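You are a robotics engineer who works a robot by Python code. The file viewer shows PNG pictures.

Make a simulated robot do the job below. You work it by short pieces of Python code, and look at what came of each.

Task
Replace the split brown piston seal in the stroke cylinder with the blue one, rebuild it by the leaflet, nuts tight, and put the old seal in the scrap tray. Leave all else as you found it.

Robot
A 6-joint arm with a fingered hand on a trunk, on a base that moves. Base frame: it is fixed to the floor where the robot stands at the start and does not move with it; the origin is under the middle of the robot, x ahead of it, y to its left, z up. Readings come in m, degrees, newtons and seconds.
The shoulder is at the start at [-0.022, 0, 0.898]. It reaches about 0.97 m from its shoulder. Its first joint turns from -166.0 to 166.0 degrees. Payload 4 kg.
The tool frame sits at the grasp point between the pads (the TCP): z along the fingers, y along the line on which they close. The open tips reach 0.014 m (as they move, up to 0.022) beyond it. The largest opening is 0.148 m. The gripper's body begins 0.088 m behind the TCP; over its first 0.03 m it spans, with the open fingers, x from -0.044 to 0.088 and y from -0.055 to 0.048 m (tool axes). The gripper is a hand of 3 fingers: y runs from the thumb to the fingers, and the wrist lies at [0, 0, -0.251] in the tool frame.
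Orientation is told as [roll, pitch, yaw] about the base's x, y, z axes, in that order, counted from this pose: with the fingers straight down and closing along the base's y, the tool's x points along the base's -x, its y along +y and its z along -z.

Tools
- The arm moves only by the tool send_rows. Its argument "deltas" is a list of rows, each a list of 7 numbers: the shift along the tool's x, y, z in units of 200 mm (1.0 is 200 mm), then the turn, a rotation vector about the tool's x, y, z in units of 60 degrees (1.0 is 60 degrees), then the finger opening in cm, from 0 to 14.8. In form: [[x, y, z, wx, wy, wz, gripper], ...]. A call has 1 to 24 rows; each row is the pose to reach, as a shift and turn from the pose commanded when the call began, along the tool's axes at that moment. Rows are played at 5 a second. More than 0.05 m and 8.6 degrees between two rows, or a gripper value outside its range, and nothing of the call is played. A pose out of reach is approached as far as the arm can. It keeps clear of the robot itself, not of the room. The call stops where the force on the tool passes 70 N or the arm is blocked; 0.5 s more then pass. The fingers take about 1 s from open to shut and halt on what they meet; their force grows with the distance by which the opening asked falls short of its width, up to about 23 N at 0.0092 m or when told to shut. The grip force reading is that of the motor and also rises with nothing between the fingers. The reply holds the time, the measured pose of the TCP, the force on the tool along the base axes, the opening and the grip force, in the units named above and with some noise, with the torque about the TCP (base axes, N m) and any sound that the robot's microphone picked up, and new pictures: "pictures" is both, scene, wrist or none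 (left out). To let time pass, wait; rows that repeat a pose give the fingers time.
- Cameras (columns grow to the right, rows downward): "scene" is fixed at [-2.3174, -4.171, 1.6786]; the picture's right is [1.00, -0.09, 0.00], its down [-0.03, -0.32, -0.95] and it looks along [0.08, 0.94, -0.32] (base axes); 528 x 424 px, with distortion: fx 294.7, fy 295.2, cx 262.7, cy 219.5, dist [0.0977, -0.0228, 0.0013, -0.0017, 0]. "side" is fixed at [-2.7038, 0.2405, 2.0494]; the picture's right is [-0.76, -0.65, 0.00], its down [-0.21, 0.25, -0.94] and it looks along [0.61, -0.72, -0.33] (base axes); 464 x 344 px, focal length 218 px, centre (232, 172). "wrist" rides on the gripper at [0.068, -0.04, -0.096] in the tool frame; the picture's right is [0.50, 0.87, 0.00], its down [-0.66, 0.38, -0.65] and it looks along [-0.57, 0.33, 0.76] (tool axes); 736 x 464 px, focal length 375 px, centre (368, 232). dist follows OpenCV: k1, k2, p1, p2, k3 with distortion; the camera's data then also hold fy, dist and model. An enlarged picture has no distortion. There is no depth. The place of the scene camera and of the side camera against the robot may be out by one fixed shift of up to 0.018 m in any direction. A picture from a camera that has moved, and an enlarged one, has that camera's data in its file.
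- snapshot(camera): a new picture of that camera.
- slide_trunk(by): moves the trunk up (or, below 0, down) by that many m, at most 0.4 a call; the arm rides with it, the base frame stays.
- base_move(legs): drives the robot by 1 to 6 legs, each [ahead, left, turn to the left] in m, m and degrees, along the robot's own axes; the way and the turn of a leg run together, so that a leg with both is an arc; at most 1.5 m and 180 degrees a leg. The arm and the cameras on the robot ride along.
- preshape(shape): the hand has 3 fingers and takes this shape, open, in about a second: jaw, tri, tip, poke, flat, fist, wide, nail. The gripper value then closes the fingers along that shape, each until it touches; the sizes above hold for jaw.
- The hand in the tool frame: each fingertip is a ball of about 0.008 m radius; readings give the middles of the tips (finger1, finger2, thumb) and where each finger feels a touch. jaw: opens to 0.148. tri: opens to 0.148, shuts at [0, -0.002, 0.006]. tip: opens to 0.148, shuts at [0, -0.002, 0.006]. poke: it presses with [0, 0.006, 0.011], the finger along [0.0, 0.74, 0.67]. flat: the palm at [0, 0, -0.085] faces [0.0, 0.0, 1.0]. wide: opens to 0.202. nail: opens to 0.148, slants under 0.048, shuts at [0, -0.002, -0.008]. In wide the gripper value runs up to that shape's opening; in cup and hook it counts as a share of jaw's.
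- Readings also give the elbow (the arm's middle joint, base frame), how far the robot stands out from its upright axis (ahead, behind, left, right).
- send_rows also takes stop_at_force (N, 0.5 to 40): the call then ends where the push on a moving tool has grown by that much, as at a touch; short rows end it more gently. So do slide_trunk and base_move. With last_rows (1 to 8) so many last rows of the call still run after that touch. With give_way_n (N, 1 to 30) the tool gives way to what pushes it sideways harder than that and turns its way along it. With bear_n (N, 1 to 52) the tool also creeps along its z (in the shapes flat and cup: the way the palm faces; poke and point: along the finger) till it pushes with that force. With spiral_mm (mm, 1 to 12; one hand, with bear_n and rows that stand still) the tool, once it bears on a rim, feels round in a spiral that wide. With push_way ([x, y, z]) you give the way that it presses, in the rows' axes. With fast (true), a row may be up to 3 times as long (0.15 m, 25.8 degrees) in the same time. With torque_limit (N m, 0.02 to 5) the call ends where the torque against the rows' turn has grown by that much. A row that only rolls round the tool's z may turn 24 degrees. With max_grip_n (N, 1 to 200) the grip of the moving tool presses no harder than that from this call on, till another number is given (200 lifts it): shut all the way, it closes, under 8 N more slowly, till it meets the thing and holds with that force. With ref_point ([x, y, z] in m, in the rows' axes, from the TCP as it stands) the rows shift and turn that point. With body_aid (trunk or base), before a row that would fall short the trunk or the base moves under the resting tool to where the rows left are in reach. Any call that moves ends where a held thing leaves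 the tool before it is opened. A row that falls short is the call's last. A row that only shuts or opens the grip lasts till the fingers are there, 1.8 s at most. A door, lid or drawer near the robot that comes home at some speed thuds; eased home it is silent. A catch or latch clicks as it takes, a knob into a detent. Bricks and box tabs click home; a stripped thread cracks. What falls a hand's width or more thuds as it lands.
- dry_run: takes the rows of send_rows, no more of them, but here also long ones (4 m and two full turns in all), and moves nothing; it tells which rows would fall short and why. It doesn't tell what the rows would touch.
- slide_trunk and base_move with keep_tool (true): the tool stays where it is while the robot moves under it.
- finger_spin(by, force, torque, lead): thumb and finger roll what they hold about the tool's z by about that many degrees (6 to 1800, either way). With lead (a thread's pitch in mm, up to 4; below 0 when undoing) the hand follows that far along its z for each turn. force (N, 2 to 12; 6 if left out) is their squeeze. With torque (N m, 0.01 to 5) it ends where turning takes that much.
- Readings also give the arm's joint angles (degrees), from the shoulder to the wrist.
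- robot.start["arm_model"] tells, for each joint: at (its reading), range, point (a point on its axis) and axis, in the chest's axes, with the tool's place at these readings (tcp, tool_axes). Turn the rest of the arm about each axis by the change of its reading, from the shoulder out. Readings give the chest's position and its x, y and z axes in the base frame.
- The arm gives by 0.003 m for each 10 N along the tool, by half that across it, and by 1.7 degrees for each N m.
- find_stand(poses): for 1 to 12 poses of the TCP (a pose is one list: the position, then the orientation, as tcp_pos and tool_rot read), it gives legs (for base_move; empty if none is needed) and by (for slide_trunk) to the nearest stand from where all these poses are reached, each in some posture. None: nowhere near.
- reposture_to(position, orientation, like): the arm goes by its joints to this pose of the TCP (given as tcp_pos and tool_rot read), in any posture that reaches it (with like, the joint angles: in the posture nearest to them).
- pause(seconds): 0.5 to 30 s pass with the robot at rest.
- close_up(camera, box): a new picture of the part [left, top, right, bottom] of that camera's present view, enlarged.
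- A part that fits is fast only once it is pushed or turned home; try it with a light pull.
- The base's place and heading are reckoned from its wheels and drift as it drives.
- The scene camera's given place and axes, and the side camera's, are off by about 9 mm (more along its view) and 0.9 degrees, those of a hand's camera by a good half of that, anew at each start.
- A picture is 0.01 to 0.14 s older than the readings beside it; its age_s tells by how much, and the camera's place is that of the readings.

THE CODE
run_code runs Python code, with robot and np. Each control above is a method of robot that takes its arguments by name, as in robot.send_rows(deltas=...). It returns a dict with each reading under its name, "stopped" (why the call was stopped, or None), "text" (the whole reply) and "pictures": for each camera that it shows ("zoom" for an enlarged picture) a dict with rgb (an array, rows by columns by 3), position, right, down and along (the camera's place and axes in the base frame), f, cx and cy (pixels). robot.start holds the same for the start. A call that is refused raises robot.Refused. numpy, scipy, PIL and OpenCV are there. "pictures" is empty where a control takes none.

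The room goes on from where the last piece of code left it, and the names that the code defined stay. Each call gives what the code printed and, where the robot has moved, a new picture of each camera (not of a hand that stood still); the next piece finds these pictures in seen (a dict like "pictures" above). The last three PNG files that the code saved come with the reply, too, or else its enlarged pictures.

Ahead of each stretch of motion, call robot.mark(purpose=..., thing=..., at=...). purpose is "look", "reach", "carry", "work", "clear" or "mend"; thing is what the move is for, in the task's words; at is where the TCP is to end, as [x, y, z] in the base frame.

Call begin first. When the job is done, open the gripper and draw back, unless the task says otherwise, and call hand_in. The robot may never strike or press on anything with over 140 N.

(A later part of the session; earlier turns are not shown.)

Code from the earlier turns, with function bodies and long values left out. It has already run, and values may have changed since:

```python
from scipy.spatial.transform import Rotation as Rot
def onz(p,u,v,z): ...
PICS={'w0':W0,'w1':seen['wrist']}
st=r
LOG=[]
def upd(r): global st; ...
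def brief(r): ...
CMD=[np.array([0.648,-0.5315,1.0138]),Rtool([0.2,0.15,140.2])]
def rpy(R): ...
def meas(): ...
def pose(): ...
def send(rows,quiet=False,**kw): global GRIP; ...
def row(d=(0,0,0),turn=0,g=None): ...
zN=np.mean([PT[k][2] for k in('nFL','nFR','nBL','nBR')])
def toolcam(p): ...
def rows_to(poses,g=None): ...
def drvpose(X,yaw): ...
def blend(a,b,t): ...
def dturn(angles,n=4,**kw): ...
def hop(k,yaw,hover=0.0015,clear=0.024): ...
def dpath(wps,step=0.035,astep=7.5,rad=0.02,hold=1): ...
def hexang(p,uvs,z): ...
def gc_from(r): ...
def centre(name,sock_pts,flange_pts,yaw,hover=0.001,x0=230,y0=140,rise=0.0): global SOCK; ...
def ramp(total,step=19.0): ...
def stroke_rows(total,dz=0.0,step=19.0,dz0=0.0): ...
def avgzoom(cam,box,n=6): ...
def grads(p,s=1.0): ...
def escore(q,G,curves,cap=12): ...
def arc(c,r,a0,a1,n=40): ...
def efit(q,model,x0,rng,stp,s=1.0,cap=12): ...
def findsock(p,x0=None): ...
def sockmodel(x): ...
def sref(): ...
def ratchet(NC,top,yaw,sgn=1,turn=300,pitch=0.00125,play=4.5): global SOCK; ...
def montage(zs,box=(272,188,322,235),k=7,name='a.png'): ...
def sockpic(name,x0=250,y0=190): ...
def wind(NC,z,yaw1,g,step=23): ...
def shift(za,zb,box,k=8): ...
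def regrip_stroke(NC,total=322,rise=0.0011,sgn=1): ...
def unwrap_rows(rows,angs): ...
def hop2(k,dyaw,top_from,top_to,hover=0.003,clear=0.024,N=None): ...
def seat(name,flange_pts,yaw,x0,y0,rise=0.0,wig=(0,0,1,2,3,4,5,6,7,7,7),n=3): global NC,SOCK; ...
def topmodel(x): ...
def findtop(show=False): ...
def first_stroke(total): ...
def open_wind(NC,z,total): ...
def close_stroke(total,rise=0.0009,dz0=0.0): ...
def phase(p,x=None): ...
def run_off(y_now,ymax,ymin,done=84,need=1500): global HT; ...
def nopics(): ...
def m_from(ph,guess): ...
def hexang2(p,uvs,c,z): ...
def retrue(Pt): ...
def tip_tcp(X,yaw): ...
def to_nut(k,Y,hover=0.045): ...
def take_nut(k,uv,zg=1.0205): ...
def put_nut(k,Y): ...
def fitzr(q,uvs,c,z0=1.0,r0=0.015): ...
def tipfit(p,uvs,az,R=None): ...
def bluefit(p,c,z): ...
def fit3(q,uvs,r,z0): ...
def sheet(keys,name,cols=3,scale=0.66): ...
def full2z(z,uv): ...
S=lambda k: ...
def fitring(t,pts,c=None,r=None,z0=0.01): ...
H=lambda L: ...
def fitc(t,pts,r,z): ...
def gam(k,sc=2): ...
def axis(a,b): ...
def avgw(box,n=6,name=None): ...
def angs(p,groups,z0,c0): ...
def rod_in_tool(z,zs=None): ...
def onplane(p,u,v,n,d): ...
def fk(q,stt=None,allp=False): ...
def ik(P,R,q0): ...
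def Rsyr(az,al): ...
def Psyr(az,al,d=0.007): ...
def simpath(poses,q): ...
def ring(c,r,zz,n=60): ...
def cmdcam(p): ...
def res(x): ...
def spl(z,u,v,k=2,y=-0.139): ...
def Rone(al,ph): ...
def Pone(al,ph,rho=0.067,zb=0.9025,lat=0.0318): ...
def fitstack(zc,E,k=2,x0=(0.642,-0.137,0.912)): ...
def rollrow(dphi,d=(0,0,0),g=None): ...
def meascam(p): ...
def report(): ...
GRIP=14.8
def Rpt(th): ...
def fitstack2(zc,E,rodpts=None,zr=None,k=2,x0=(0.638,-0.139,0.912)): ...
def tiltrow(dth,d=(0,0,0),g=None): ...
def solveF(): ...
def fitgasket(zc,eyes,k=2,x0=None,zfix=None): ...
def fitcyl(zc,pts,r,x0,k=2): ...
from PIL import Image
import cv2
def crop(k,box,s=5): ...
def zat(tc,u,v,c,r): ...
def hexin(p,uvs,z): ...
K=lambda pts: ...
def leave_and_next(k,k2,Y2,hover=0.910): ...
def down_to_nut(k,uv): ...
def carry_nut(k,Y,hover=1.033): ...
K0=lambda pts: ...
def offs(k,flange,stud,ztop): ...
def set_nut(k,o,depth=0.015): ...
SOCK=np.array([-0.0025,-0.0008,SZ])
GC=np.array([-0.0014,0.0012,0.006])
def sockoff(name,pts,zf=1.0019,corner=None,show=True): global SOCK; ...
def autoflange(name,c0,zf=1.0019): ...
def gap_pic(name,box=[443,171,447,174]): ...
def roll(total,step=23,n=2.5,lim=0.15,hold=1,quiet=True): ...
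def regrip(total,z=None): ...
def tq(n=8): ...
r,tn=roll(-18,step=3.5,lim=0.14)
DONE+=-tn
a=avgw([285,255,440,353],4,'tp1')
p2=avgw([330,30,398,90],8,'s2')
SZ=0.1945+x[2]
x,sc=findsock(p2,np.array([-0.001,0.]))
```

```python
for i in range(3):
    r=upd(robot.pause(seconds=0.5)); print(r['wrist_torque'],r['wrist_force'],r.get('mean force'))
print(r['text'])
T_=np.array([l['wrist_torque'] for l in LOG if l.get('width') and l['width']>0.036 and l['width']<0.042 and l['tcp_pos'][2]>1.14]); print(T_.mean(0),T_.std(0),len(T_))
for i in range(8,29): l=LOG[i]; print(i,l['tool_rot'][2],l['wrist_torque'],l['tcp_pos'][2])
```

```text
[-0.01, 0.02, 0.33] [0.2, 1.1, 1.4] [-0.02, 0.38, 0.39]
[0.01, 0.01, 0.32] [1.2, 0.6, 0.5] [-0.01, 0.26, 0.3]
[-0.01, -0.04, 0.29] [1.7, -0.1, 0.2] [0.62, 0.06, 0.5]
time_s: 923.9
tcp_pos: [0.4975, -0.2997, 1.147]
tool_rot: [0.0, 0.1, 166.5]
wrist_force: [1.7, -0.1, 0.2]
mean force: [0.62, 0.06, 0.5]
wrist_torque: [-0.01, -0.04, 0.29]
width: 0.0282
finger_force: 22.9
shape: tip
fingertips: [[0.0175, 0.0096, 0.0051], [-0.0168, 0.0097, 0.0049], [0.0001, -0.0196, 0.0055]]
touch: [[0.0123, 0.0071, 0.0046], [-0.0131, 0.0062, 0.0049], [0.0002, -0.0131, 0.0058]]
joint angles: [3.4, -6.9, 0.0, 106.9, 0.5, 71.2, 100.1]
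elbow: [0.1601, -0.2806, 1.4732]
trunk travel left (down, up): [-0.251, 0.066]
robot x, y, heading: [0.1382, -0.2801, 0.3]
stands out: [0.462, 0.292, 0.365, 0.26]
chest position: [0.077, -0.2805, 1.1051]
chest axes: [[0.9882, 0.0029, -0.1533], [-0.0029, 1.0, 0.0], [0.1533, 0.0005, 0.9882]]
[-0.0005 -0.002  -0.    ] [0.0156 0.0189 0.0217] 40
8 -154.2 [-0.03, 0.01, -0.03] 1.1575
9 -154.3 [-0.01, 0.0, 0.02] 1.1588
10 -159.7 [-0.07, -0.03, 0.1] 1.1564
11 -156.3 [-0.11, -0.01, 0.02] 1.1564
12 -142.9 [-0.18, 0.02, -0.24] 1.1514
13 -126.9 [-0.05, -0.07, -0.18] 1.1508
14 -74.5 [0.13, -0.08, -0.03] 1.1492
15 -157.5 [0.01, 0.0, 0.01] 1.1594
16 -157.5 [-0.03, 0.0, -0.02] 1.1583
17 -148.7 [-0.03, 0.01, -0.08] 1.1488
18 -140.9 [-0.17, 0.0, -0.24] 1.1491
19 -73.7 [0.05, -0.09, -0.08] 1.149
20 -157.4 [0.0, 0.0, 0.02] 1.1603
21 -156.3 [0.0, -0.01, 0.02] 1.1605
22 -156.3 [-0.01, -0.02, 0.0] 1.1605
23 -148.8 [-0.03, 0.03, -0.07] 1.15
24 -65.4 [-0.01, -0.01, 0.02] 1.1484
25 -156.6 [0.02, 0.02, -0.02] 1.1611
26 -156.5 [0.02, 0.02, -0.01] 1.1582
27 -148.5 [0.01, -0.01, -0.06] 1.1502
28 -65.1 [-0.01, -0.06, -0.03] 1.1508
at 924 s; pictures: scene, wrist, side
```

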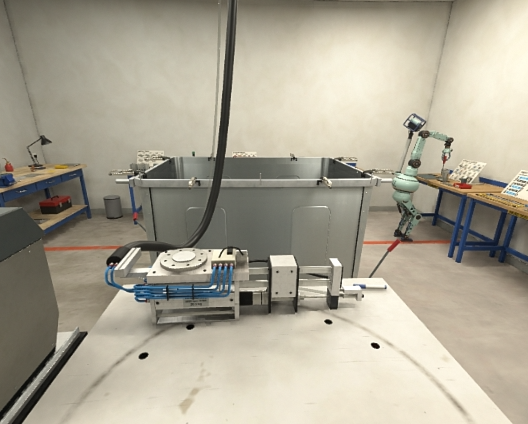

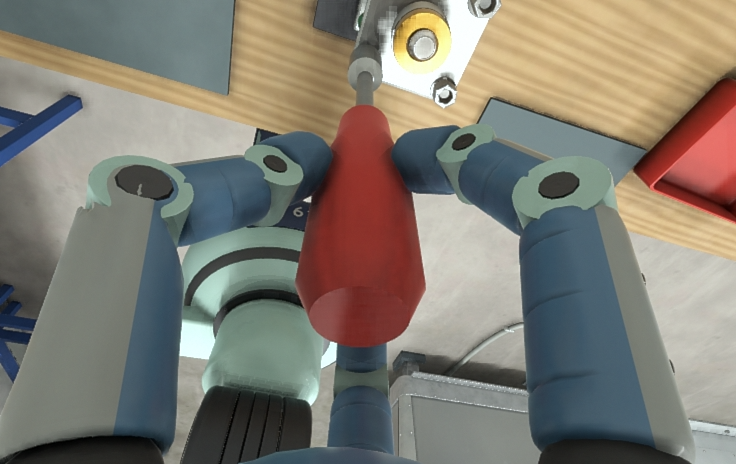

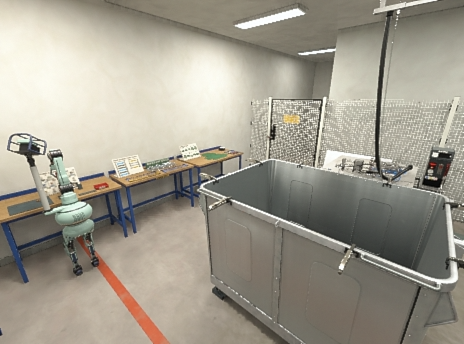

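```python
robot.mark(purpose='carry',thing='nut driver',at=[0.548,-0.353,1.171])
rows=[row([0,0,0.0005],turn=2.0),row([0,0,0.004],turn=3),row([0,0,0.012],turn=3),row([0,0,0.026],turn=3),row([0,0,0.040],turn=3),row([0,0,0.044],turn=3)]
r=send(rows)
p=avgw([330,5,398,85],8,'s6'); Image.fromarray(p['rgb']).save('a.png')
p=avgw([336,5,392,55],8,'s7'); Image.fromarray(p['rgb']).save('b.png')
x,sc=findtop(); print(x,sc); TOP=x
```

```text
time_s=926.3 tcp_pos=[0.497, -0.2989, 1.1901] tool_rot=[0.0, 0.1, 169.0] wrist_force=[-0.2, 0.3, -1.6] wrist_torque=[0.0, -0.05, -0.02] width=0.0275 finger_force=22.7 joint angles=[3.4, -7.9, 0.0, 100.7, 0.5, 78.3, 97.7]
   >> touch: [[0.0134, 0.0073, 0.005], [-0.0127, 0.0084, 0.0043], [-0.001, -0.0138, 0.0047]] | joints allow a turn about the tool's z of: [70.0, -270.0]
   cmd [ 0.4982 -0.301   1.1903] [  0.    0.  168.9] meas-cmd mm [-1.2  2.1 -0.2]
[-0.0006  0.0001 -0.0425] 0.8773007149047178
at 926 s; pictures: scene, wrist, side, a.png, b.png
```

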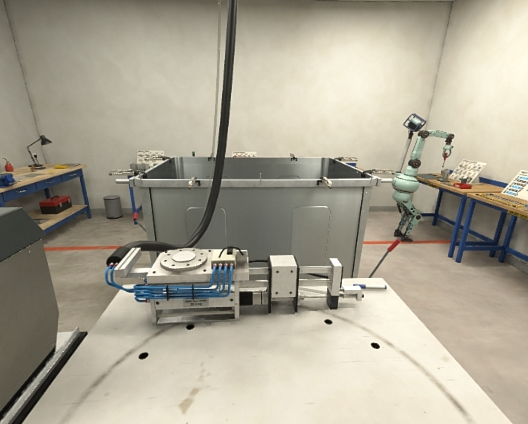

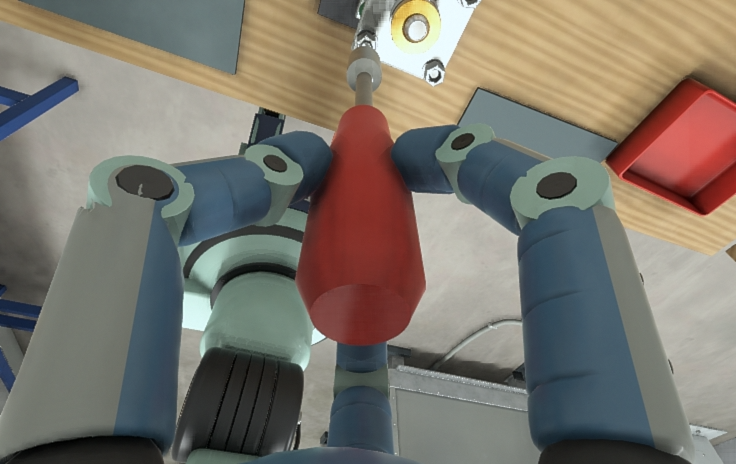

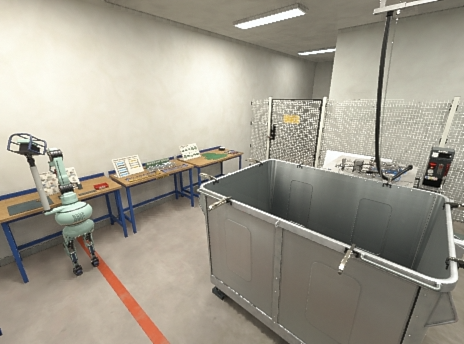

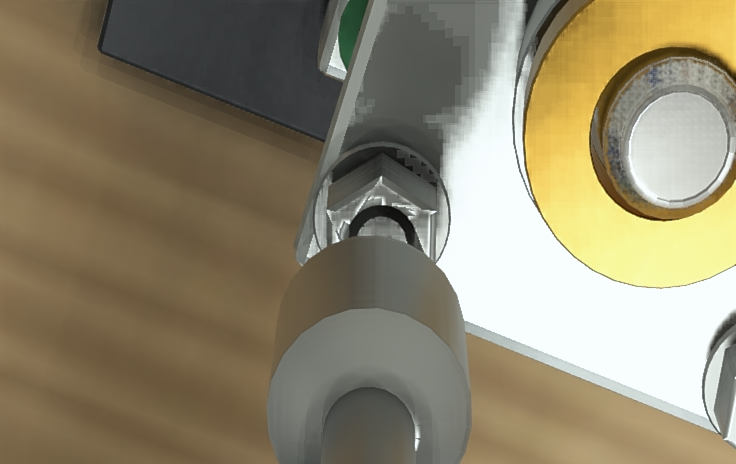

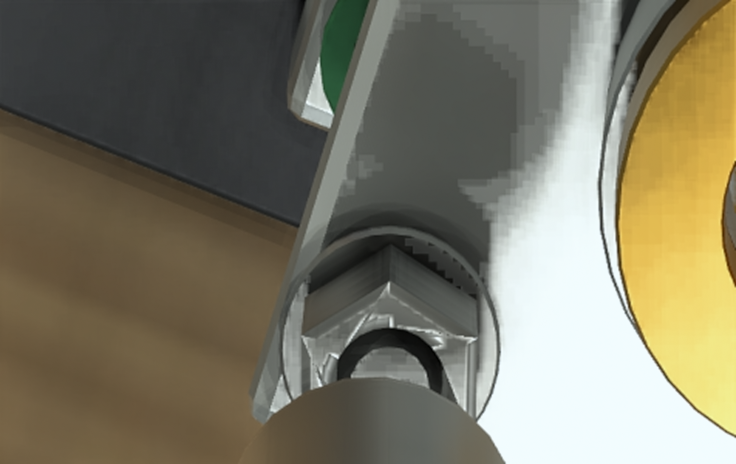

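```python
def measure_driver(pic):
    global SZ,SOCK,GC
    x,sc=findtop(); SZ=0.1945+x[2]; SOCK=np.array([SOCK[0],SOCK[1],SZ]); s_,sc2=findsock(PICS[pic]); SOCK=np.r_[s_,SZ]
    GC=x+(SOCK-x)*(0.006-x[2])/(SZ-x[2]); print('top',x.round(4),round(sc,2),'SOCK',SOCK.round(4),round(sc2,2),'GC',GC.round(4),'phase',phase(PICS[pic],s_))
measure_driver('s6')
tc=toolcam(PICS['s7']); zz=st['tcp_pos'][2]-zN; X=np.array([onz(tc,*q,zz) for q in [(303,335),(390,281),(477,338)]]); print('nut corner in tool',np.degrees(np.arctan2(*(X[2]-X[0])[1::-1]))-90)
def hop3(k,N,dyaw,hover=0.0065,top=zN+0.005):
    P,R=pose(); S0=P+R@SOCK; y0=rpy(R)[2]; A=ramp(dyaw,21) if abs(dyaw)>130 else np.linspace(0,dyaw,8)[1:]; n=len(A); ps=[]; an=[]
    for i,a in enumerate(A):
        t=min(1,(i+1)/(n-1.5)); s_=t*t*(3-2*t); X=np.r_[S0[:2]*(1-s_)+np.array(N)*s_,S0[2]]
        u=np.clip(((i+1)/n-0.72)/0.28,0,1); X[2]=S0[2]*(1-u)+(top+hover+0.003)*u
        ps.append(drvpose(X,y0+a)); an.append(a)
    for h in (hover,hover): ps.append(drvpose([N[0],N[1],top+h],y0+dyaw)); an.append(dyaw)
    robot.mark(purpose='carry',thing='nut driver',at=[float(x) for x in ps[-1][0]])
    r=send(unwrap_rows(rows_to(ps),an),fast=True)
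    p=avgw([336,22,392,72],6,'s4'); Image.fromarray(p['rgb']).save('b.png')
HEXT=33.3
hop3('nBR',(0.5490,-0.3538),17.0+360-168.9)
```

```text
top [-0.0005  0.0001 -0.0425] 0.88 SOCK [-0.0025 -0.0001  0.152 ] 0.81 GC [-0.001  0.     0.006] phase (5.5, 14)
nut corner in tool -28.772739094871326
time_s=929.1 tcp_pos=[0.5465, -0.3534, 1.1709] tool_rot=[0.0, 0.9, 17.2] wrist_force=[0.5, -1.1, -0.8] wrist_torque=[0.03, -0.02, 0.01] width=0.0275 finger_force=23.0 joint angles=[10.7, 1.5, 0.0, 92.7, 1.4, 77.9, -117.8]
   >> touch: [[0.0136, 0.0068, 0.0052], [-0.0131, 0.0079, 0.005], [-0.0004, -0.0149, 0.005]] | joints allow a turn about the tool's z of: [290.0, -50.0]
   cmd [ 0.5481 -0.3541  1.1714] [ 0.05  0.57 17.  ] meas-cmd mm [-1.6  0.7 -0.5]
at 929 s; pictures: scene, wrist, side, b.png
```

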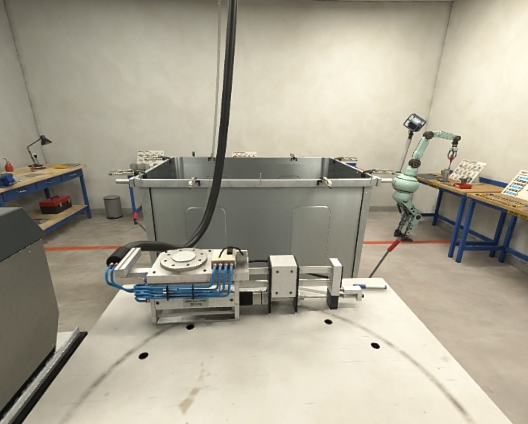

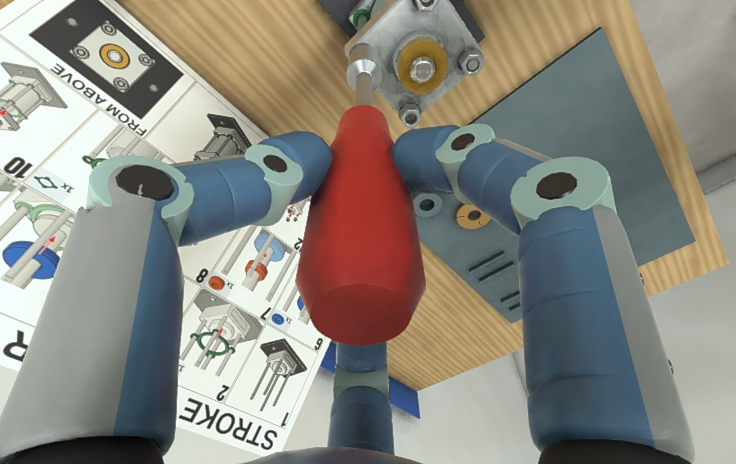

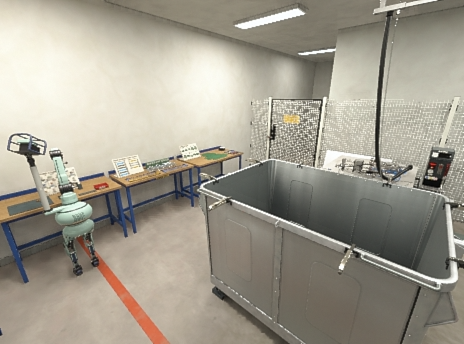

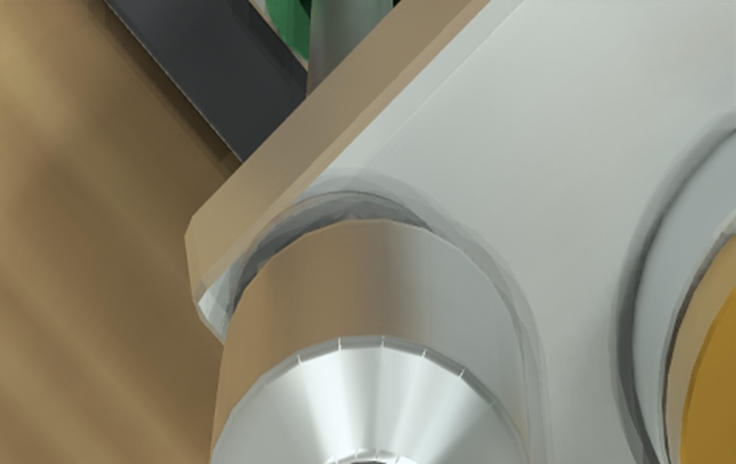

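```python
im=PICS['s4']['rgb'][150:330,200:470].astype(float); im=np.clip((im-50)*2.0,0,255).astype(np.uint8)
Image.fromarray(cv2.resize(im,None,fx=4,fy=4,interpolation=cv2.INTER_CUBIC)).save('b.png')
off=sockoff('s4',[(347,192),(305,199),(270,221),(243,257),(390,201),(420,219)],corner=[(352,211)])
```

```text
SOCK [-0.0024  0.      0.152 ] 0.51 phase (6.0, 14) | flange (array([ 0.5483, -0.3541]), 2.856484879258485e-05) free r 0.00848 | socket [ 0.5465 -0.3533  1.0189] | move mm [ 1.78 -0.73]
corner r 0.0076 base phase 43.5
socket base phase 43.9
at 929 s; pictures: b.png, a.png
```

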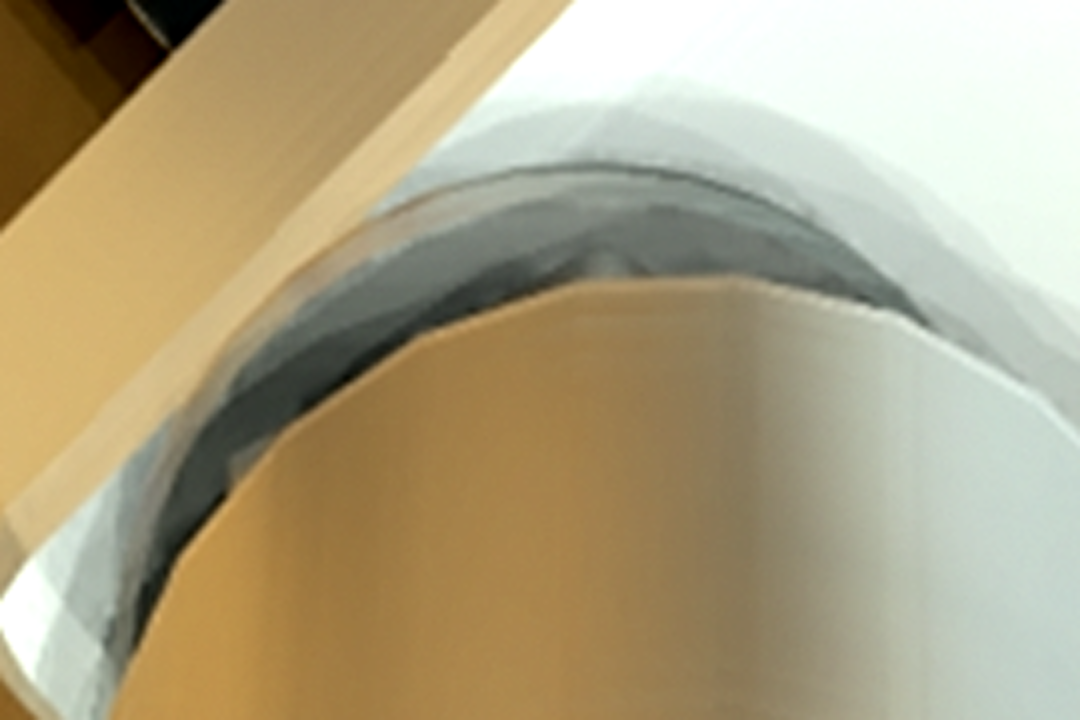

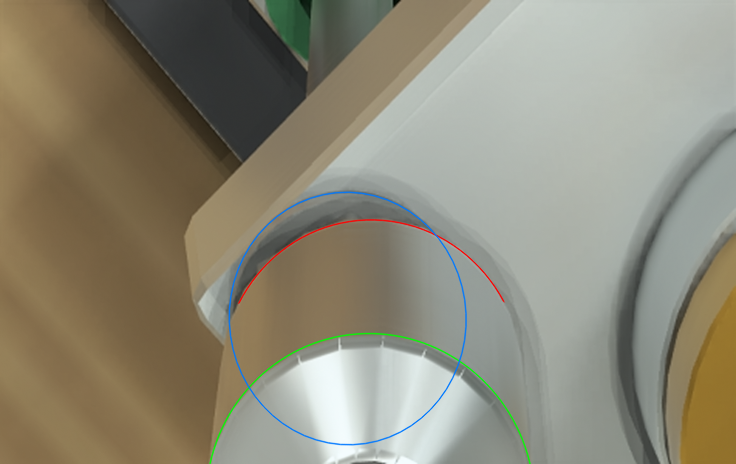

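```python
HEXT=36.0
robot.mark(purpose='work',thing='back right nut',at=[0.5495,-0.3545,1.155])
d=np.r_[off,0]*0.9
r=send([row(d*0.8+[0,0,-0.002],turn=2.5),row(d+[0,0,-0.004],turn=3.3),row(d+[0,0,-0.004],turn=3.3)],ref_point=sref())
p=avgw([336,22,392,72],6,'s4')
def show_fl(name='s4'):
    im=PICS[name]['rgb'][150:330,230:500].astype(float); im=np.clip((im-50)*2.0,0,255).astype(np.uint8)
    Image.fromarray(cv2.resize(im,None,fx=4,fy=4,interpolation=cv2.INTER_CUBIC)).save('b.png')
KF=lambda pts:[(x/4+230,y/4+150) for x,y in pts]
show_fl()
```

```text
time_s=929.8 tcp_pos=[0.5488, -0.3543, 1.1673] tool_rot=[0.2, 0.8, 20.1] wrist_force=[-0.8, 0.4, -2.1] wrist_torque=[0.01, 0.01, -0.02] width=0.0275 finger_force=23.2 joint angles=[10.7, 1.9, 0.0, 92.8, 1.4, 77.4, -120.9]
   >> touch: [[0.0127, 0.0071, 0.0059], [-0.0135, 0.0077, 0.005], [-0.0004, -0.014, 0.0055]] | joints allow a turn about the tool's z of: [290.0, -50.0]
   cmd [ 0.5497 -0.3548  1.1674] [ 0.05  0.57 20.3 ] meas-cmd mm [-0.9  0.5 -0.1]
at 930 s; pictures: scene, wrist, side, b.png
```

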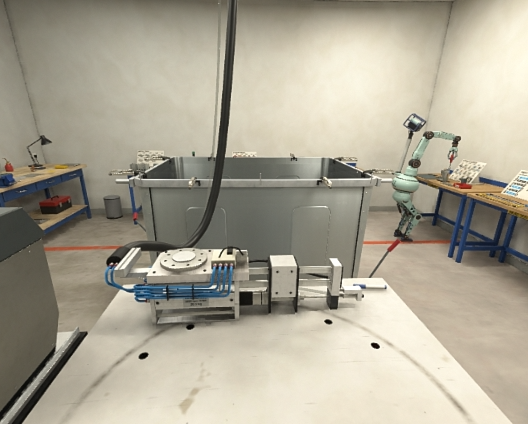

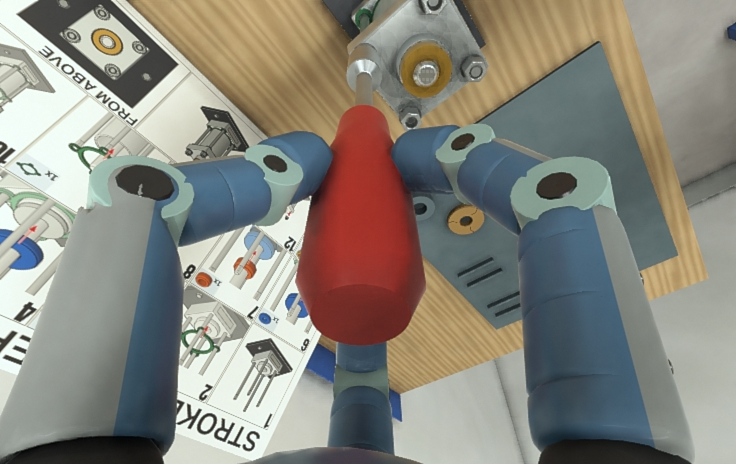

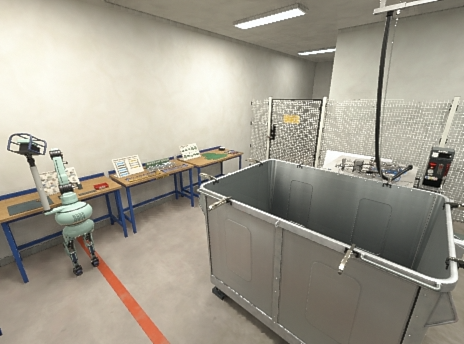

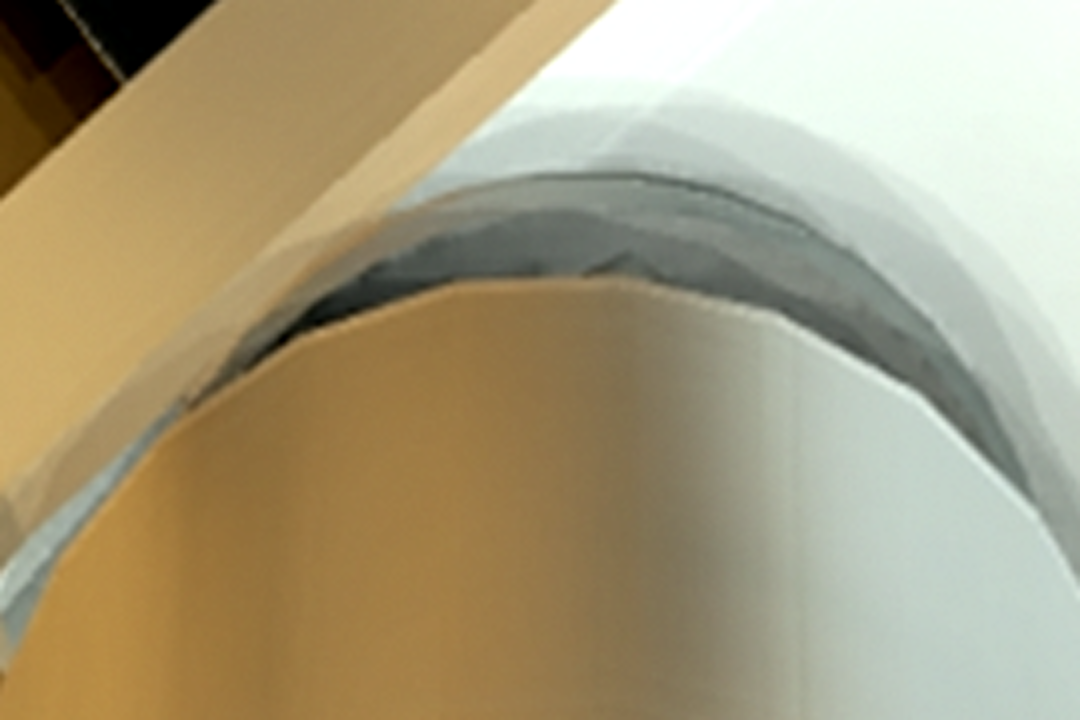

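```python
off=sockoff('s4',KF([(595,173),(450,190),(330,255),(230,350),(750,200),(880,280),(980,395)]),corner=KF([(628,255)]),show=False)
```

```text
SOCK [-0.0025  0.      0.152 ] 0.54 phase (6.5, 12) | flange (array([ 0.5486, -0.3534]), 7.021059985282997e-05) free r 0.00826 | socket [ 0.5489 -0.3536  1.0153] | move mm [-0.35  0.24]
corner r 0.0075 base phase 44.4
socket base phase 44.1
at 930 s; pictures: none, as the robot has not moved
```

```python
def sink_and_start(off,angles=(0,0,0,0,0,0,-1,-2,-3,-5,-8,-13,-19,-26,-33,-40,-47,-54,-60),n=4):
    z0=st['tcp_pos'][2]; pw=[float(x) for x in CMD[1].T@np.array([0,0,-1.])]
    rows=[row(np.r_[off,0],turn=a) for a in angles]
    r=send(rows,bear_n=n,push_way=pw,ref_point=sref()); print('sank',round(z0-r['tcp_pos'][2],4)); return z0-r['tcp_pos'][2]
s_=sink_and_start(off)
def side(name):
    z=avgzoom('scene',[443,170,447,173],8); PICS[name]=z; Image.fromarray(cv2.resize(z['rgb'][60:260,150:370],None,fx=3,fy=3,interpolation=cv2.INTER_CUBIC)).save('b.png')
side('sc4')
```

```text
time_s=934.0 tcp_pos=[0.549, -0.352, 1.1524] tool_rot=[-0.2, 0.7, -39.9] wrist_force=[-1.0, -0.7, 2.5] wrist_torque=[-0.04, 0.05, 0.05] width=0.0278 finger_force=22.5 joint angles=[10.7, 2.1, 0.0, 95.0, 1.8, 74.8, -61.1]
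   >> touch: [[0.0139, 0.0067, 0.0048], [-0.012, 0.008, 0.0033], [0.0006, -0.0143, 0.005]] | joints allow a turn about the tool's z of: [230.0, -110.0]
   cmd [ 0.5494 -0.3536  1.1512] [  0.05   0.57 -39.7 ] meas-cmd mm [-0.4  1.6  1.2]
sank 0.0149
at 934 s; pictures: scene, wrist, side, b.png
```

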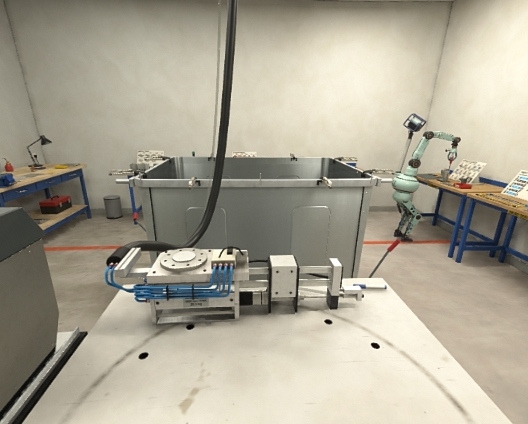

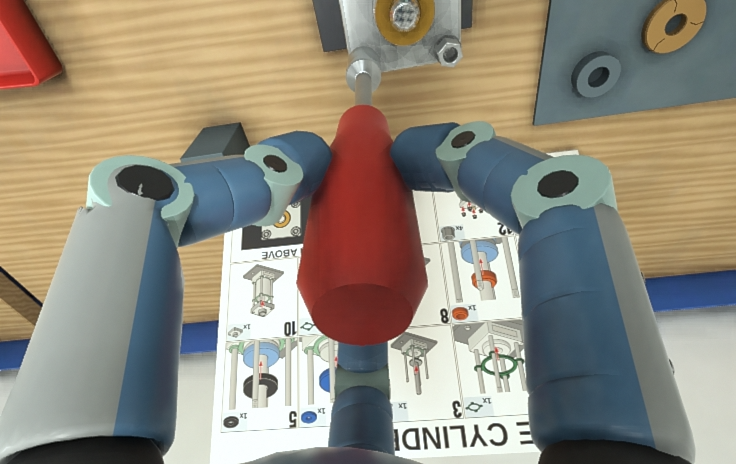

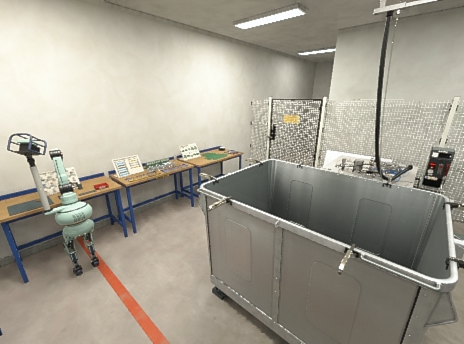

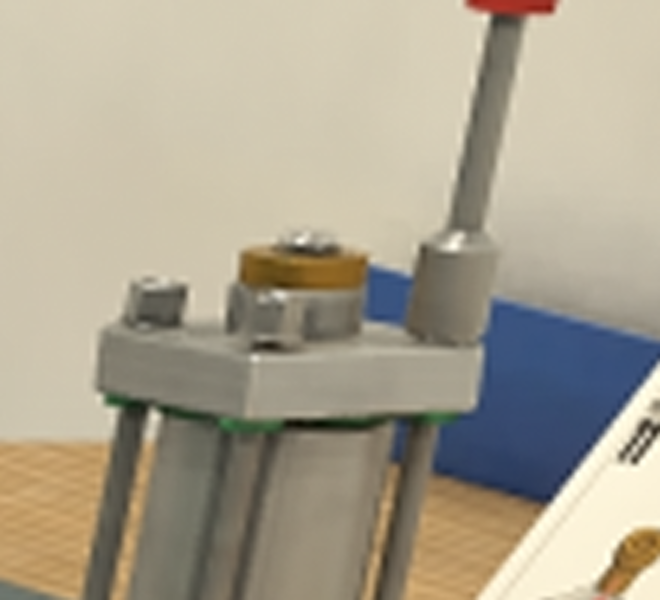

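```python
z=avgzoom('scene',[443,171,447,174],16); 
A=np.hstack([cv2.resize(PICS[k]['rgb'][120:290,160:330],None,fx=4.3,fy=4.3,interpolation=cv2.INTER_CUBIC) for k in ('sc3','sc4')]); Image.fromarray(A).save('a.png')
a=avgw([330,0,480,95],6); Image.fromarray(a['rgb']).save('b.png')
```

```text
at 934 s; pictures: a.png, b.png
```

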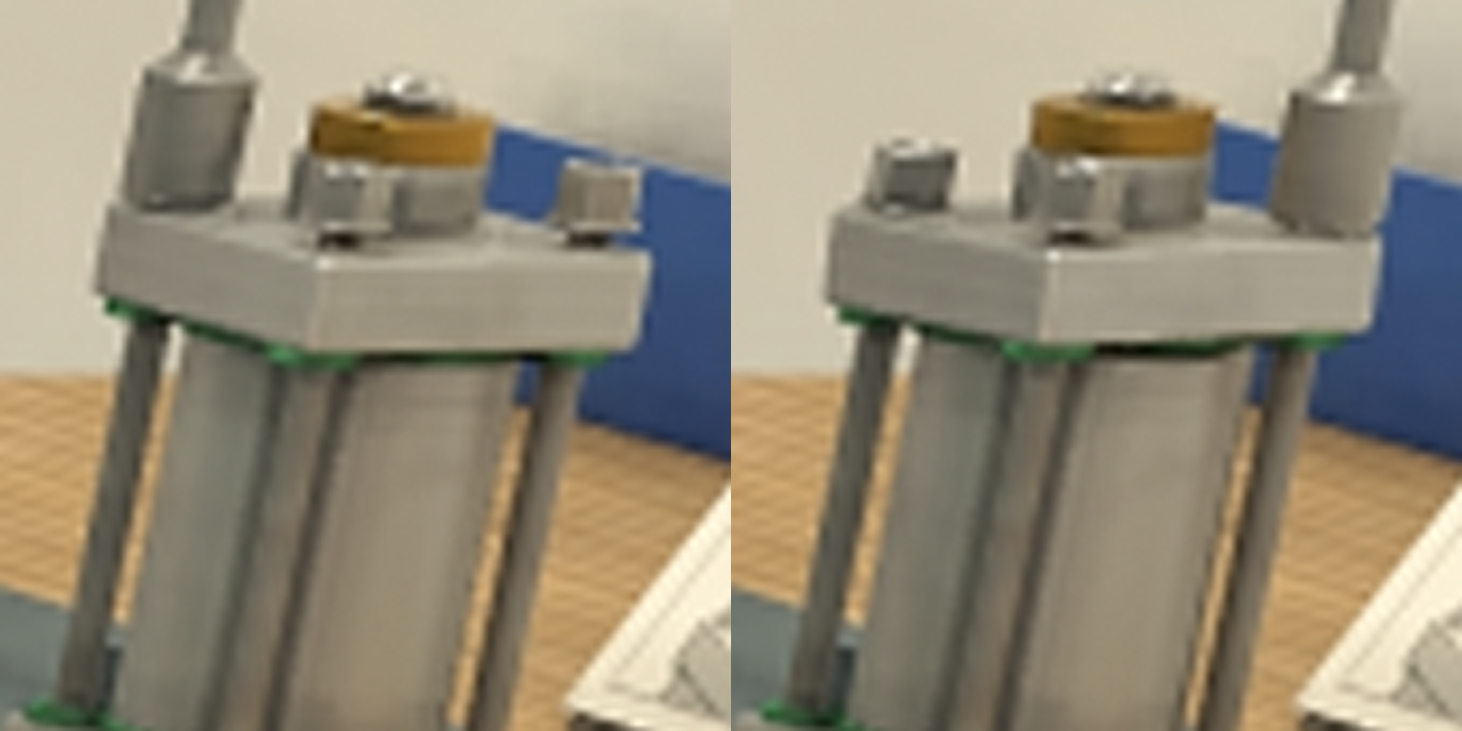

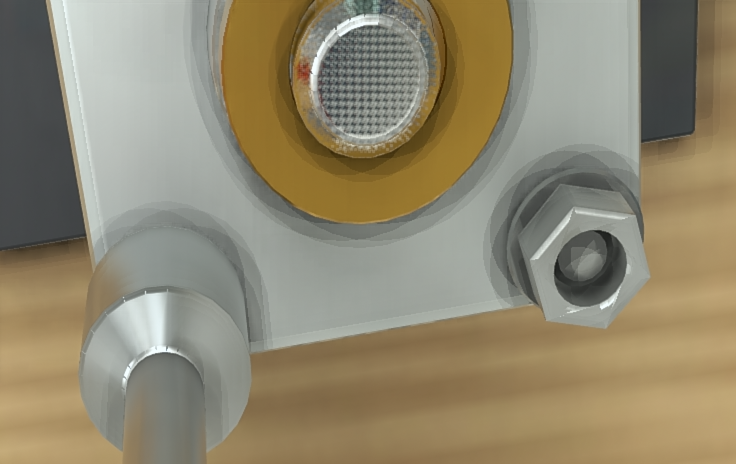

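```python
rows=stroke_rows(-226,-0.0006,step=22)
r=send(rows+[rows[-1]],fast=True,ref_point=sref()); DONE=286
NC=(CMD[0]+CMD[1]@SOCK)[:2].copy(); print('NC',NC)
regrip(329,z=1.1525)
r,tn=roll(-330,lim=0.12); DONE+=-tn; print(DONE)
side('sc5')
A=np.hstack([cv2.resize(PICS[k]['rgb'][120:290,160:330],None,fx=4.3,fy=4.3,interpolation=cv2.INTER_CUBIC) for k in ('sc4','sc5')]); Image.fromarray(A).save('b.png')
```

```text
time_s=936.8 tcp_pos=[0.55, -0.3542, 1.152] tool_rot=[0.2, 0.3, 94.2] wrist_force=[0.1, 0.1, 0.7] wrist_torque=[0.02, 0.01, 0.04] width=0.0284 finger_force=22.9 joint angles=[10.7, 2.0, 0.0, 95.3, 1.4, 74.2, 164.9]
   >> touch: [[0.0129, 0.0064, 0.0057], [-0.0119, 0.0072, 0.0044], [0.0006, -0.0146, 0.005]] | joints allow a turn about the tool's z of: [0.0, -330.0]
   cmd [ 0.5504 -0.355   1.1506] [ 0.05  0.57 94.3 ] meas-cmd mm [-0.4  0.8  1.4]
NC [ 0.5502 -0.3541]
  top [-0.0009  0.0012 -0.0418] 0.88 height 1.1928 closed [-1.1, 0.5, -0.6] [-0.01, 0.08, 0.09] 0.0289
t 946.9 turned -330 z 1.1499 yaw 93.3 F [-0.2, 0.4, 0.7] T [0.02, 0.03, 0.02] w 0.0294 None
616.3
at 947 s; pictures: scene, wrist, side, b.png
```

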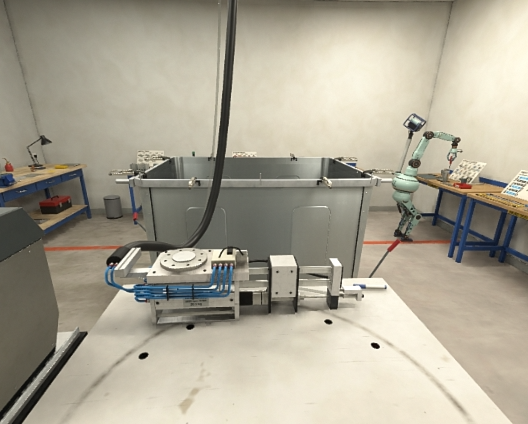

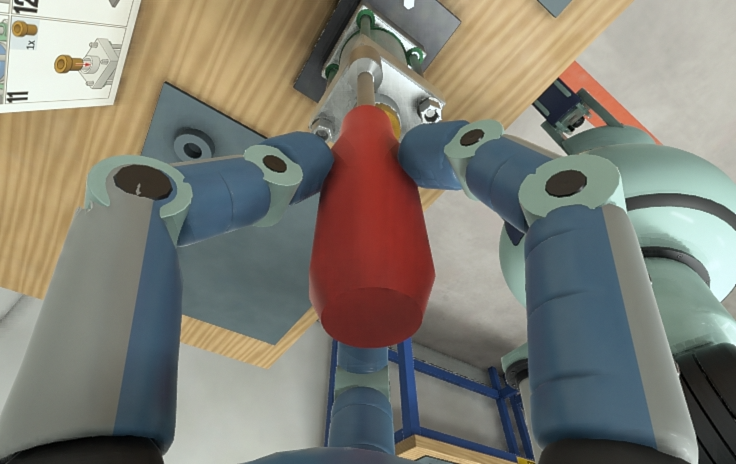

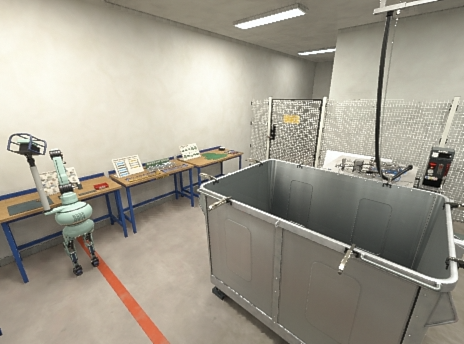

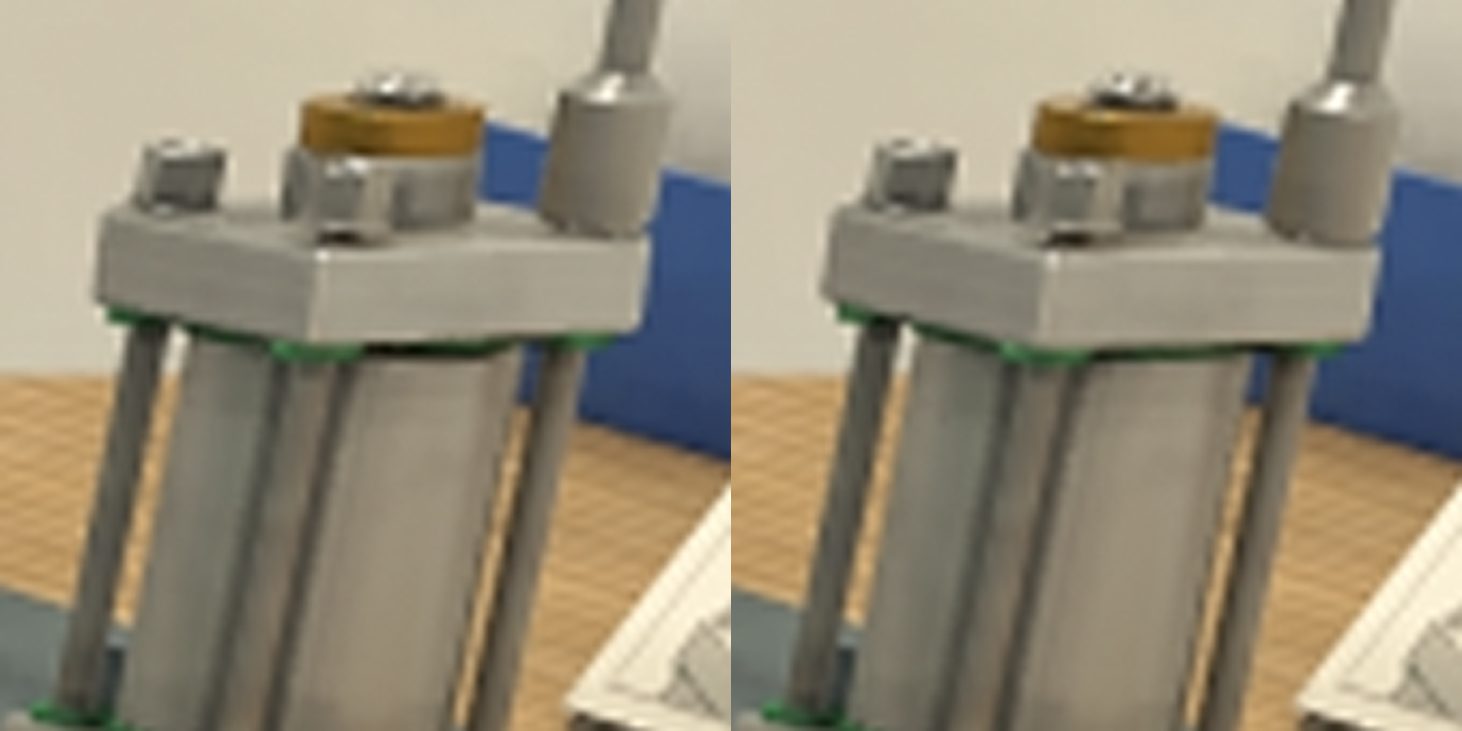

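```python
for i in range(2):
    regrip(330,z=1.1525-0.00115*(i+1))
    r,tn=roll(-330,lim=0.12); DONE+=-tn; print(DONE)
    side('sc%d'%(6+i))
    if r['stopped'] or r['wrist_torque'][2]>0.08: break
A=np.hstack([cv2.resize(PICS[k]['rgb'][120:290,160:330],None,fx=4.3,fy=4.3,interpolation=cv2.INTER_CUBIC) for k in ('sc2','sc%d'%(6+i))]); Image.fromarray(A).save('b.png')
```

```text
top [-0.0009  0.001  -0.0425] 0.87 height 1.1923 closed [0.0, 0.2, -0.8] [-0.02, 0.0, -0.01] 0.0266
t 956.6 turned -330 z 1.1472 yaw 93.1 F [-1.0, 0.8, 2.3] T [0.02, 0.01, 0.04] w 0.0275 None
946.4
  top [-0.001   0.0013 -0.0407] 0.88 height 1.191 closed [0.1, 0.2, -0.3] [0.04, 0.04, -0.04] 0.0283
t 966.4 turned -330 z 1.1478 yaw 93.1 F [0.6, -0.8, 3.3] T [-0.02, 0.08, 0.03] w 0.0291 None
1276.8
at 966 s; pictures: scene, wrist, side, b.png
```

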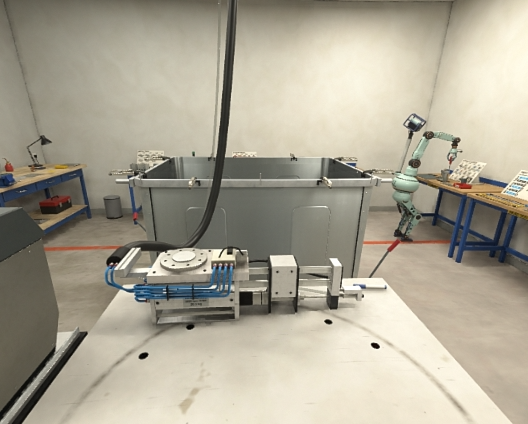

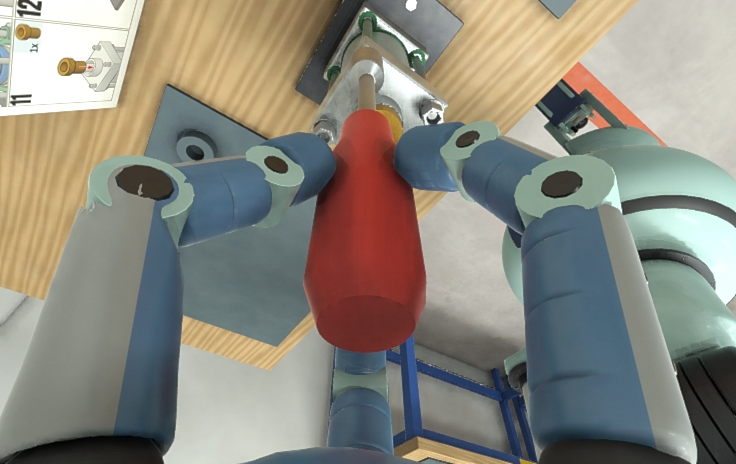

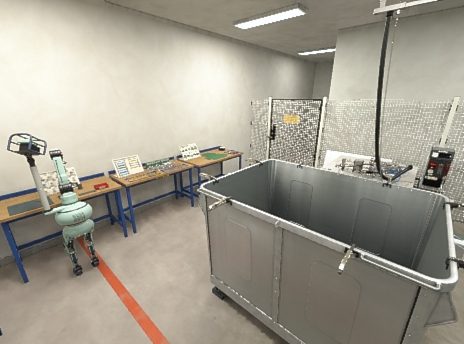

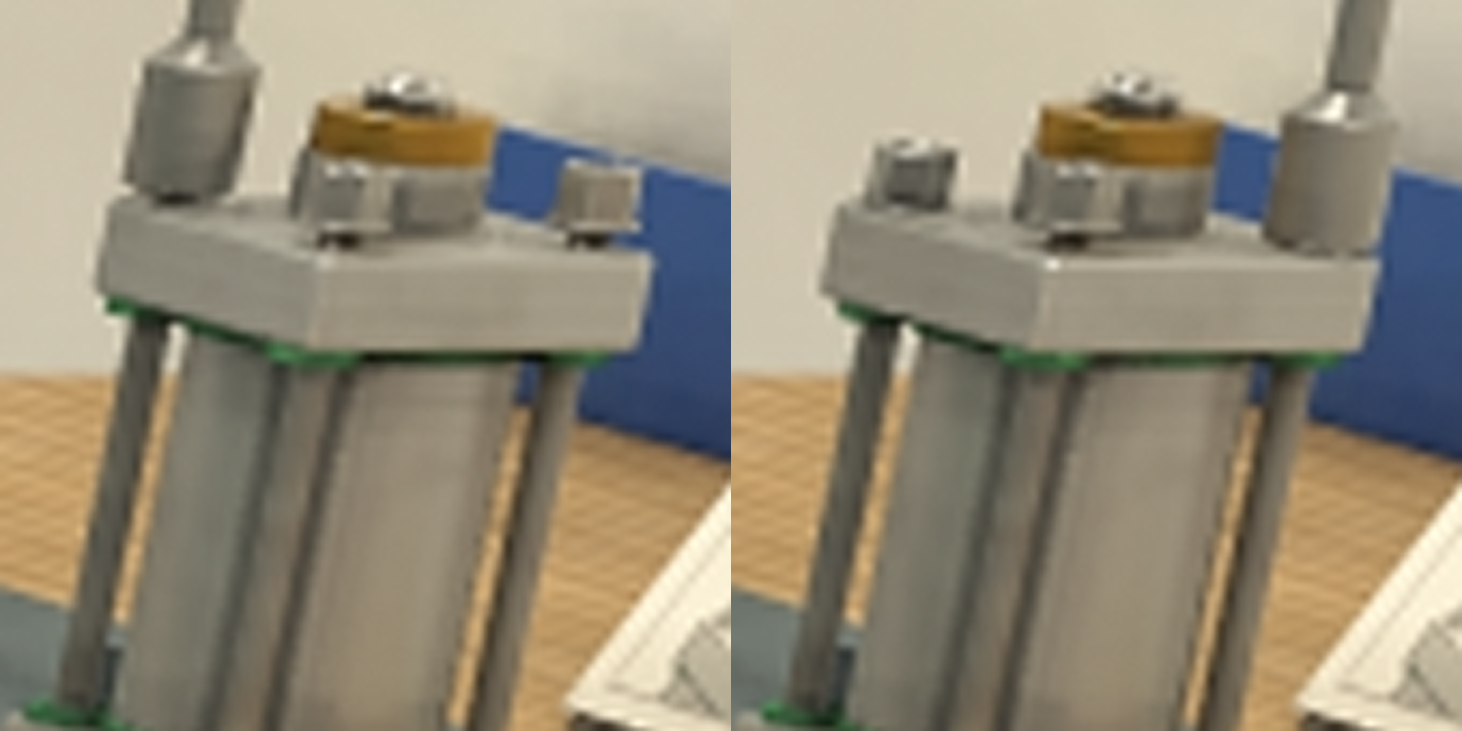

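```python
def rollA(A,n=2.5,lim=0.25):
    rows=[[0,0,0,0,0,float(a/60),GRIP] for a in A]
    P0,R0=pose(); j0=st['joint angles']
    r=upd(robot.send_rows(deltas=rows,bear_n=n,torque_limit=lim))
    Pm,Rm=meas(); turned=((r['joint angles'][-1]-j0[-1])+(r['joint angles'][0]-j0[0]))
    if r['stopped']:
        rel=Rot.from_matrix(R0.T@Rm).as_rotvec()[2]; CMD[1]=R0@Rot.from_rotvec([0,0,rel]).as_matrix()
    else: CMD[1]=R0@Rot.from_rotvec([0,0,np.radians(A[-1])]).as_matrix()
    CMD[0]=np.r_[P0[:2],Pm[2]-0.0003*max(0,r['wrist_force'][2]+1.5)]
    snd=[l for l in r['text'].split('\n') if 'sound' in l or 'hear' in l]
    print(f"t {r['time_s']} turned cw {turned:.0f} z {Pm[2]:.4f} yaw {r['tool_rot'][2]} F {r['wrist_force']} T {r['wrist_torque']} w {r['width']} {r['stopped']}",snd)
    return r,turned
regrip(330,z=1.1495)
A=[10,30,52,74,96,116,133,147]+[147+9*i for i in range(1,17)]
r,tn=rollA(A,lim=0.26); DONE+=tn; print(DONE)
side('sc8')
A=np.hstack([cv2.resize(PICS[k]['rgb'][120:290,160:330],None,fx=4.3,fy=4.3,interpolation=cv2.INTER_CUBIC) for k in ('sc2','sc8')]); Image.fromarray(A).save('b.png')
```

```text
top [-0.0011  0.0005 -0.04  ] 0.88 height 1.1915 closed [-0.9, 0.2, 0.7] [0.04, -0.02, 0.0] 0.0271
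t 975.9 turned cw 170 z 1.1473 yaw -106.7 F [-0.8, -0.4, -0.8] T [-0.01, 0.03, 0.23] w 0.0285 stopped in row 12: the torque grew by the amount asked; the commanded pose is now the measured one []
1446.8999999999999
at 976 s; pictures: scene, wrist, side, b.png
```

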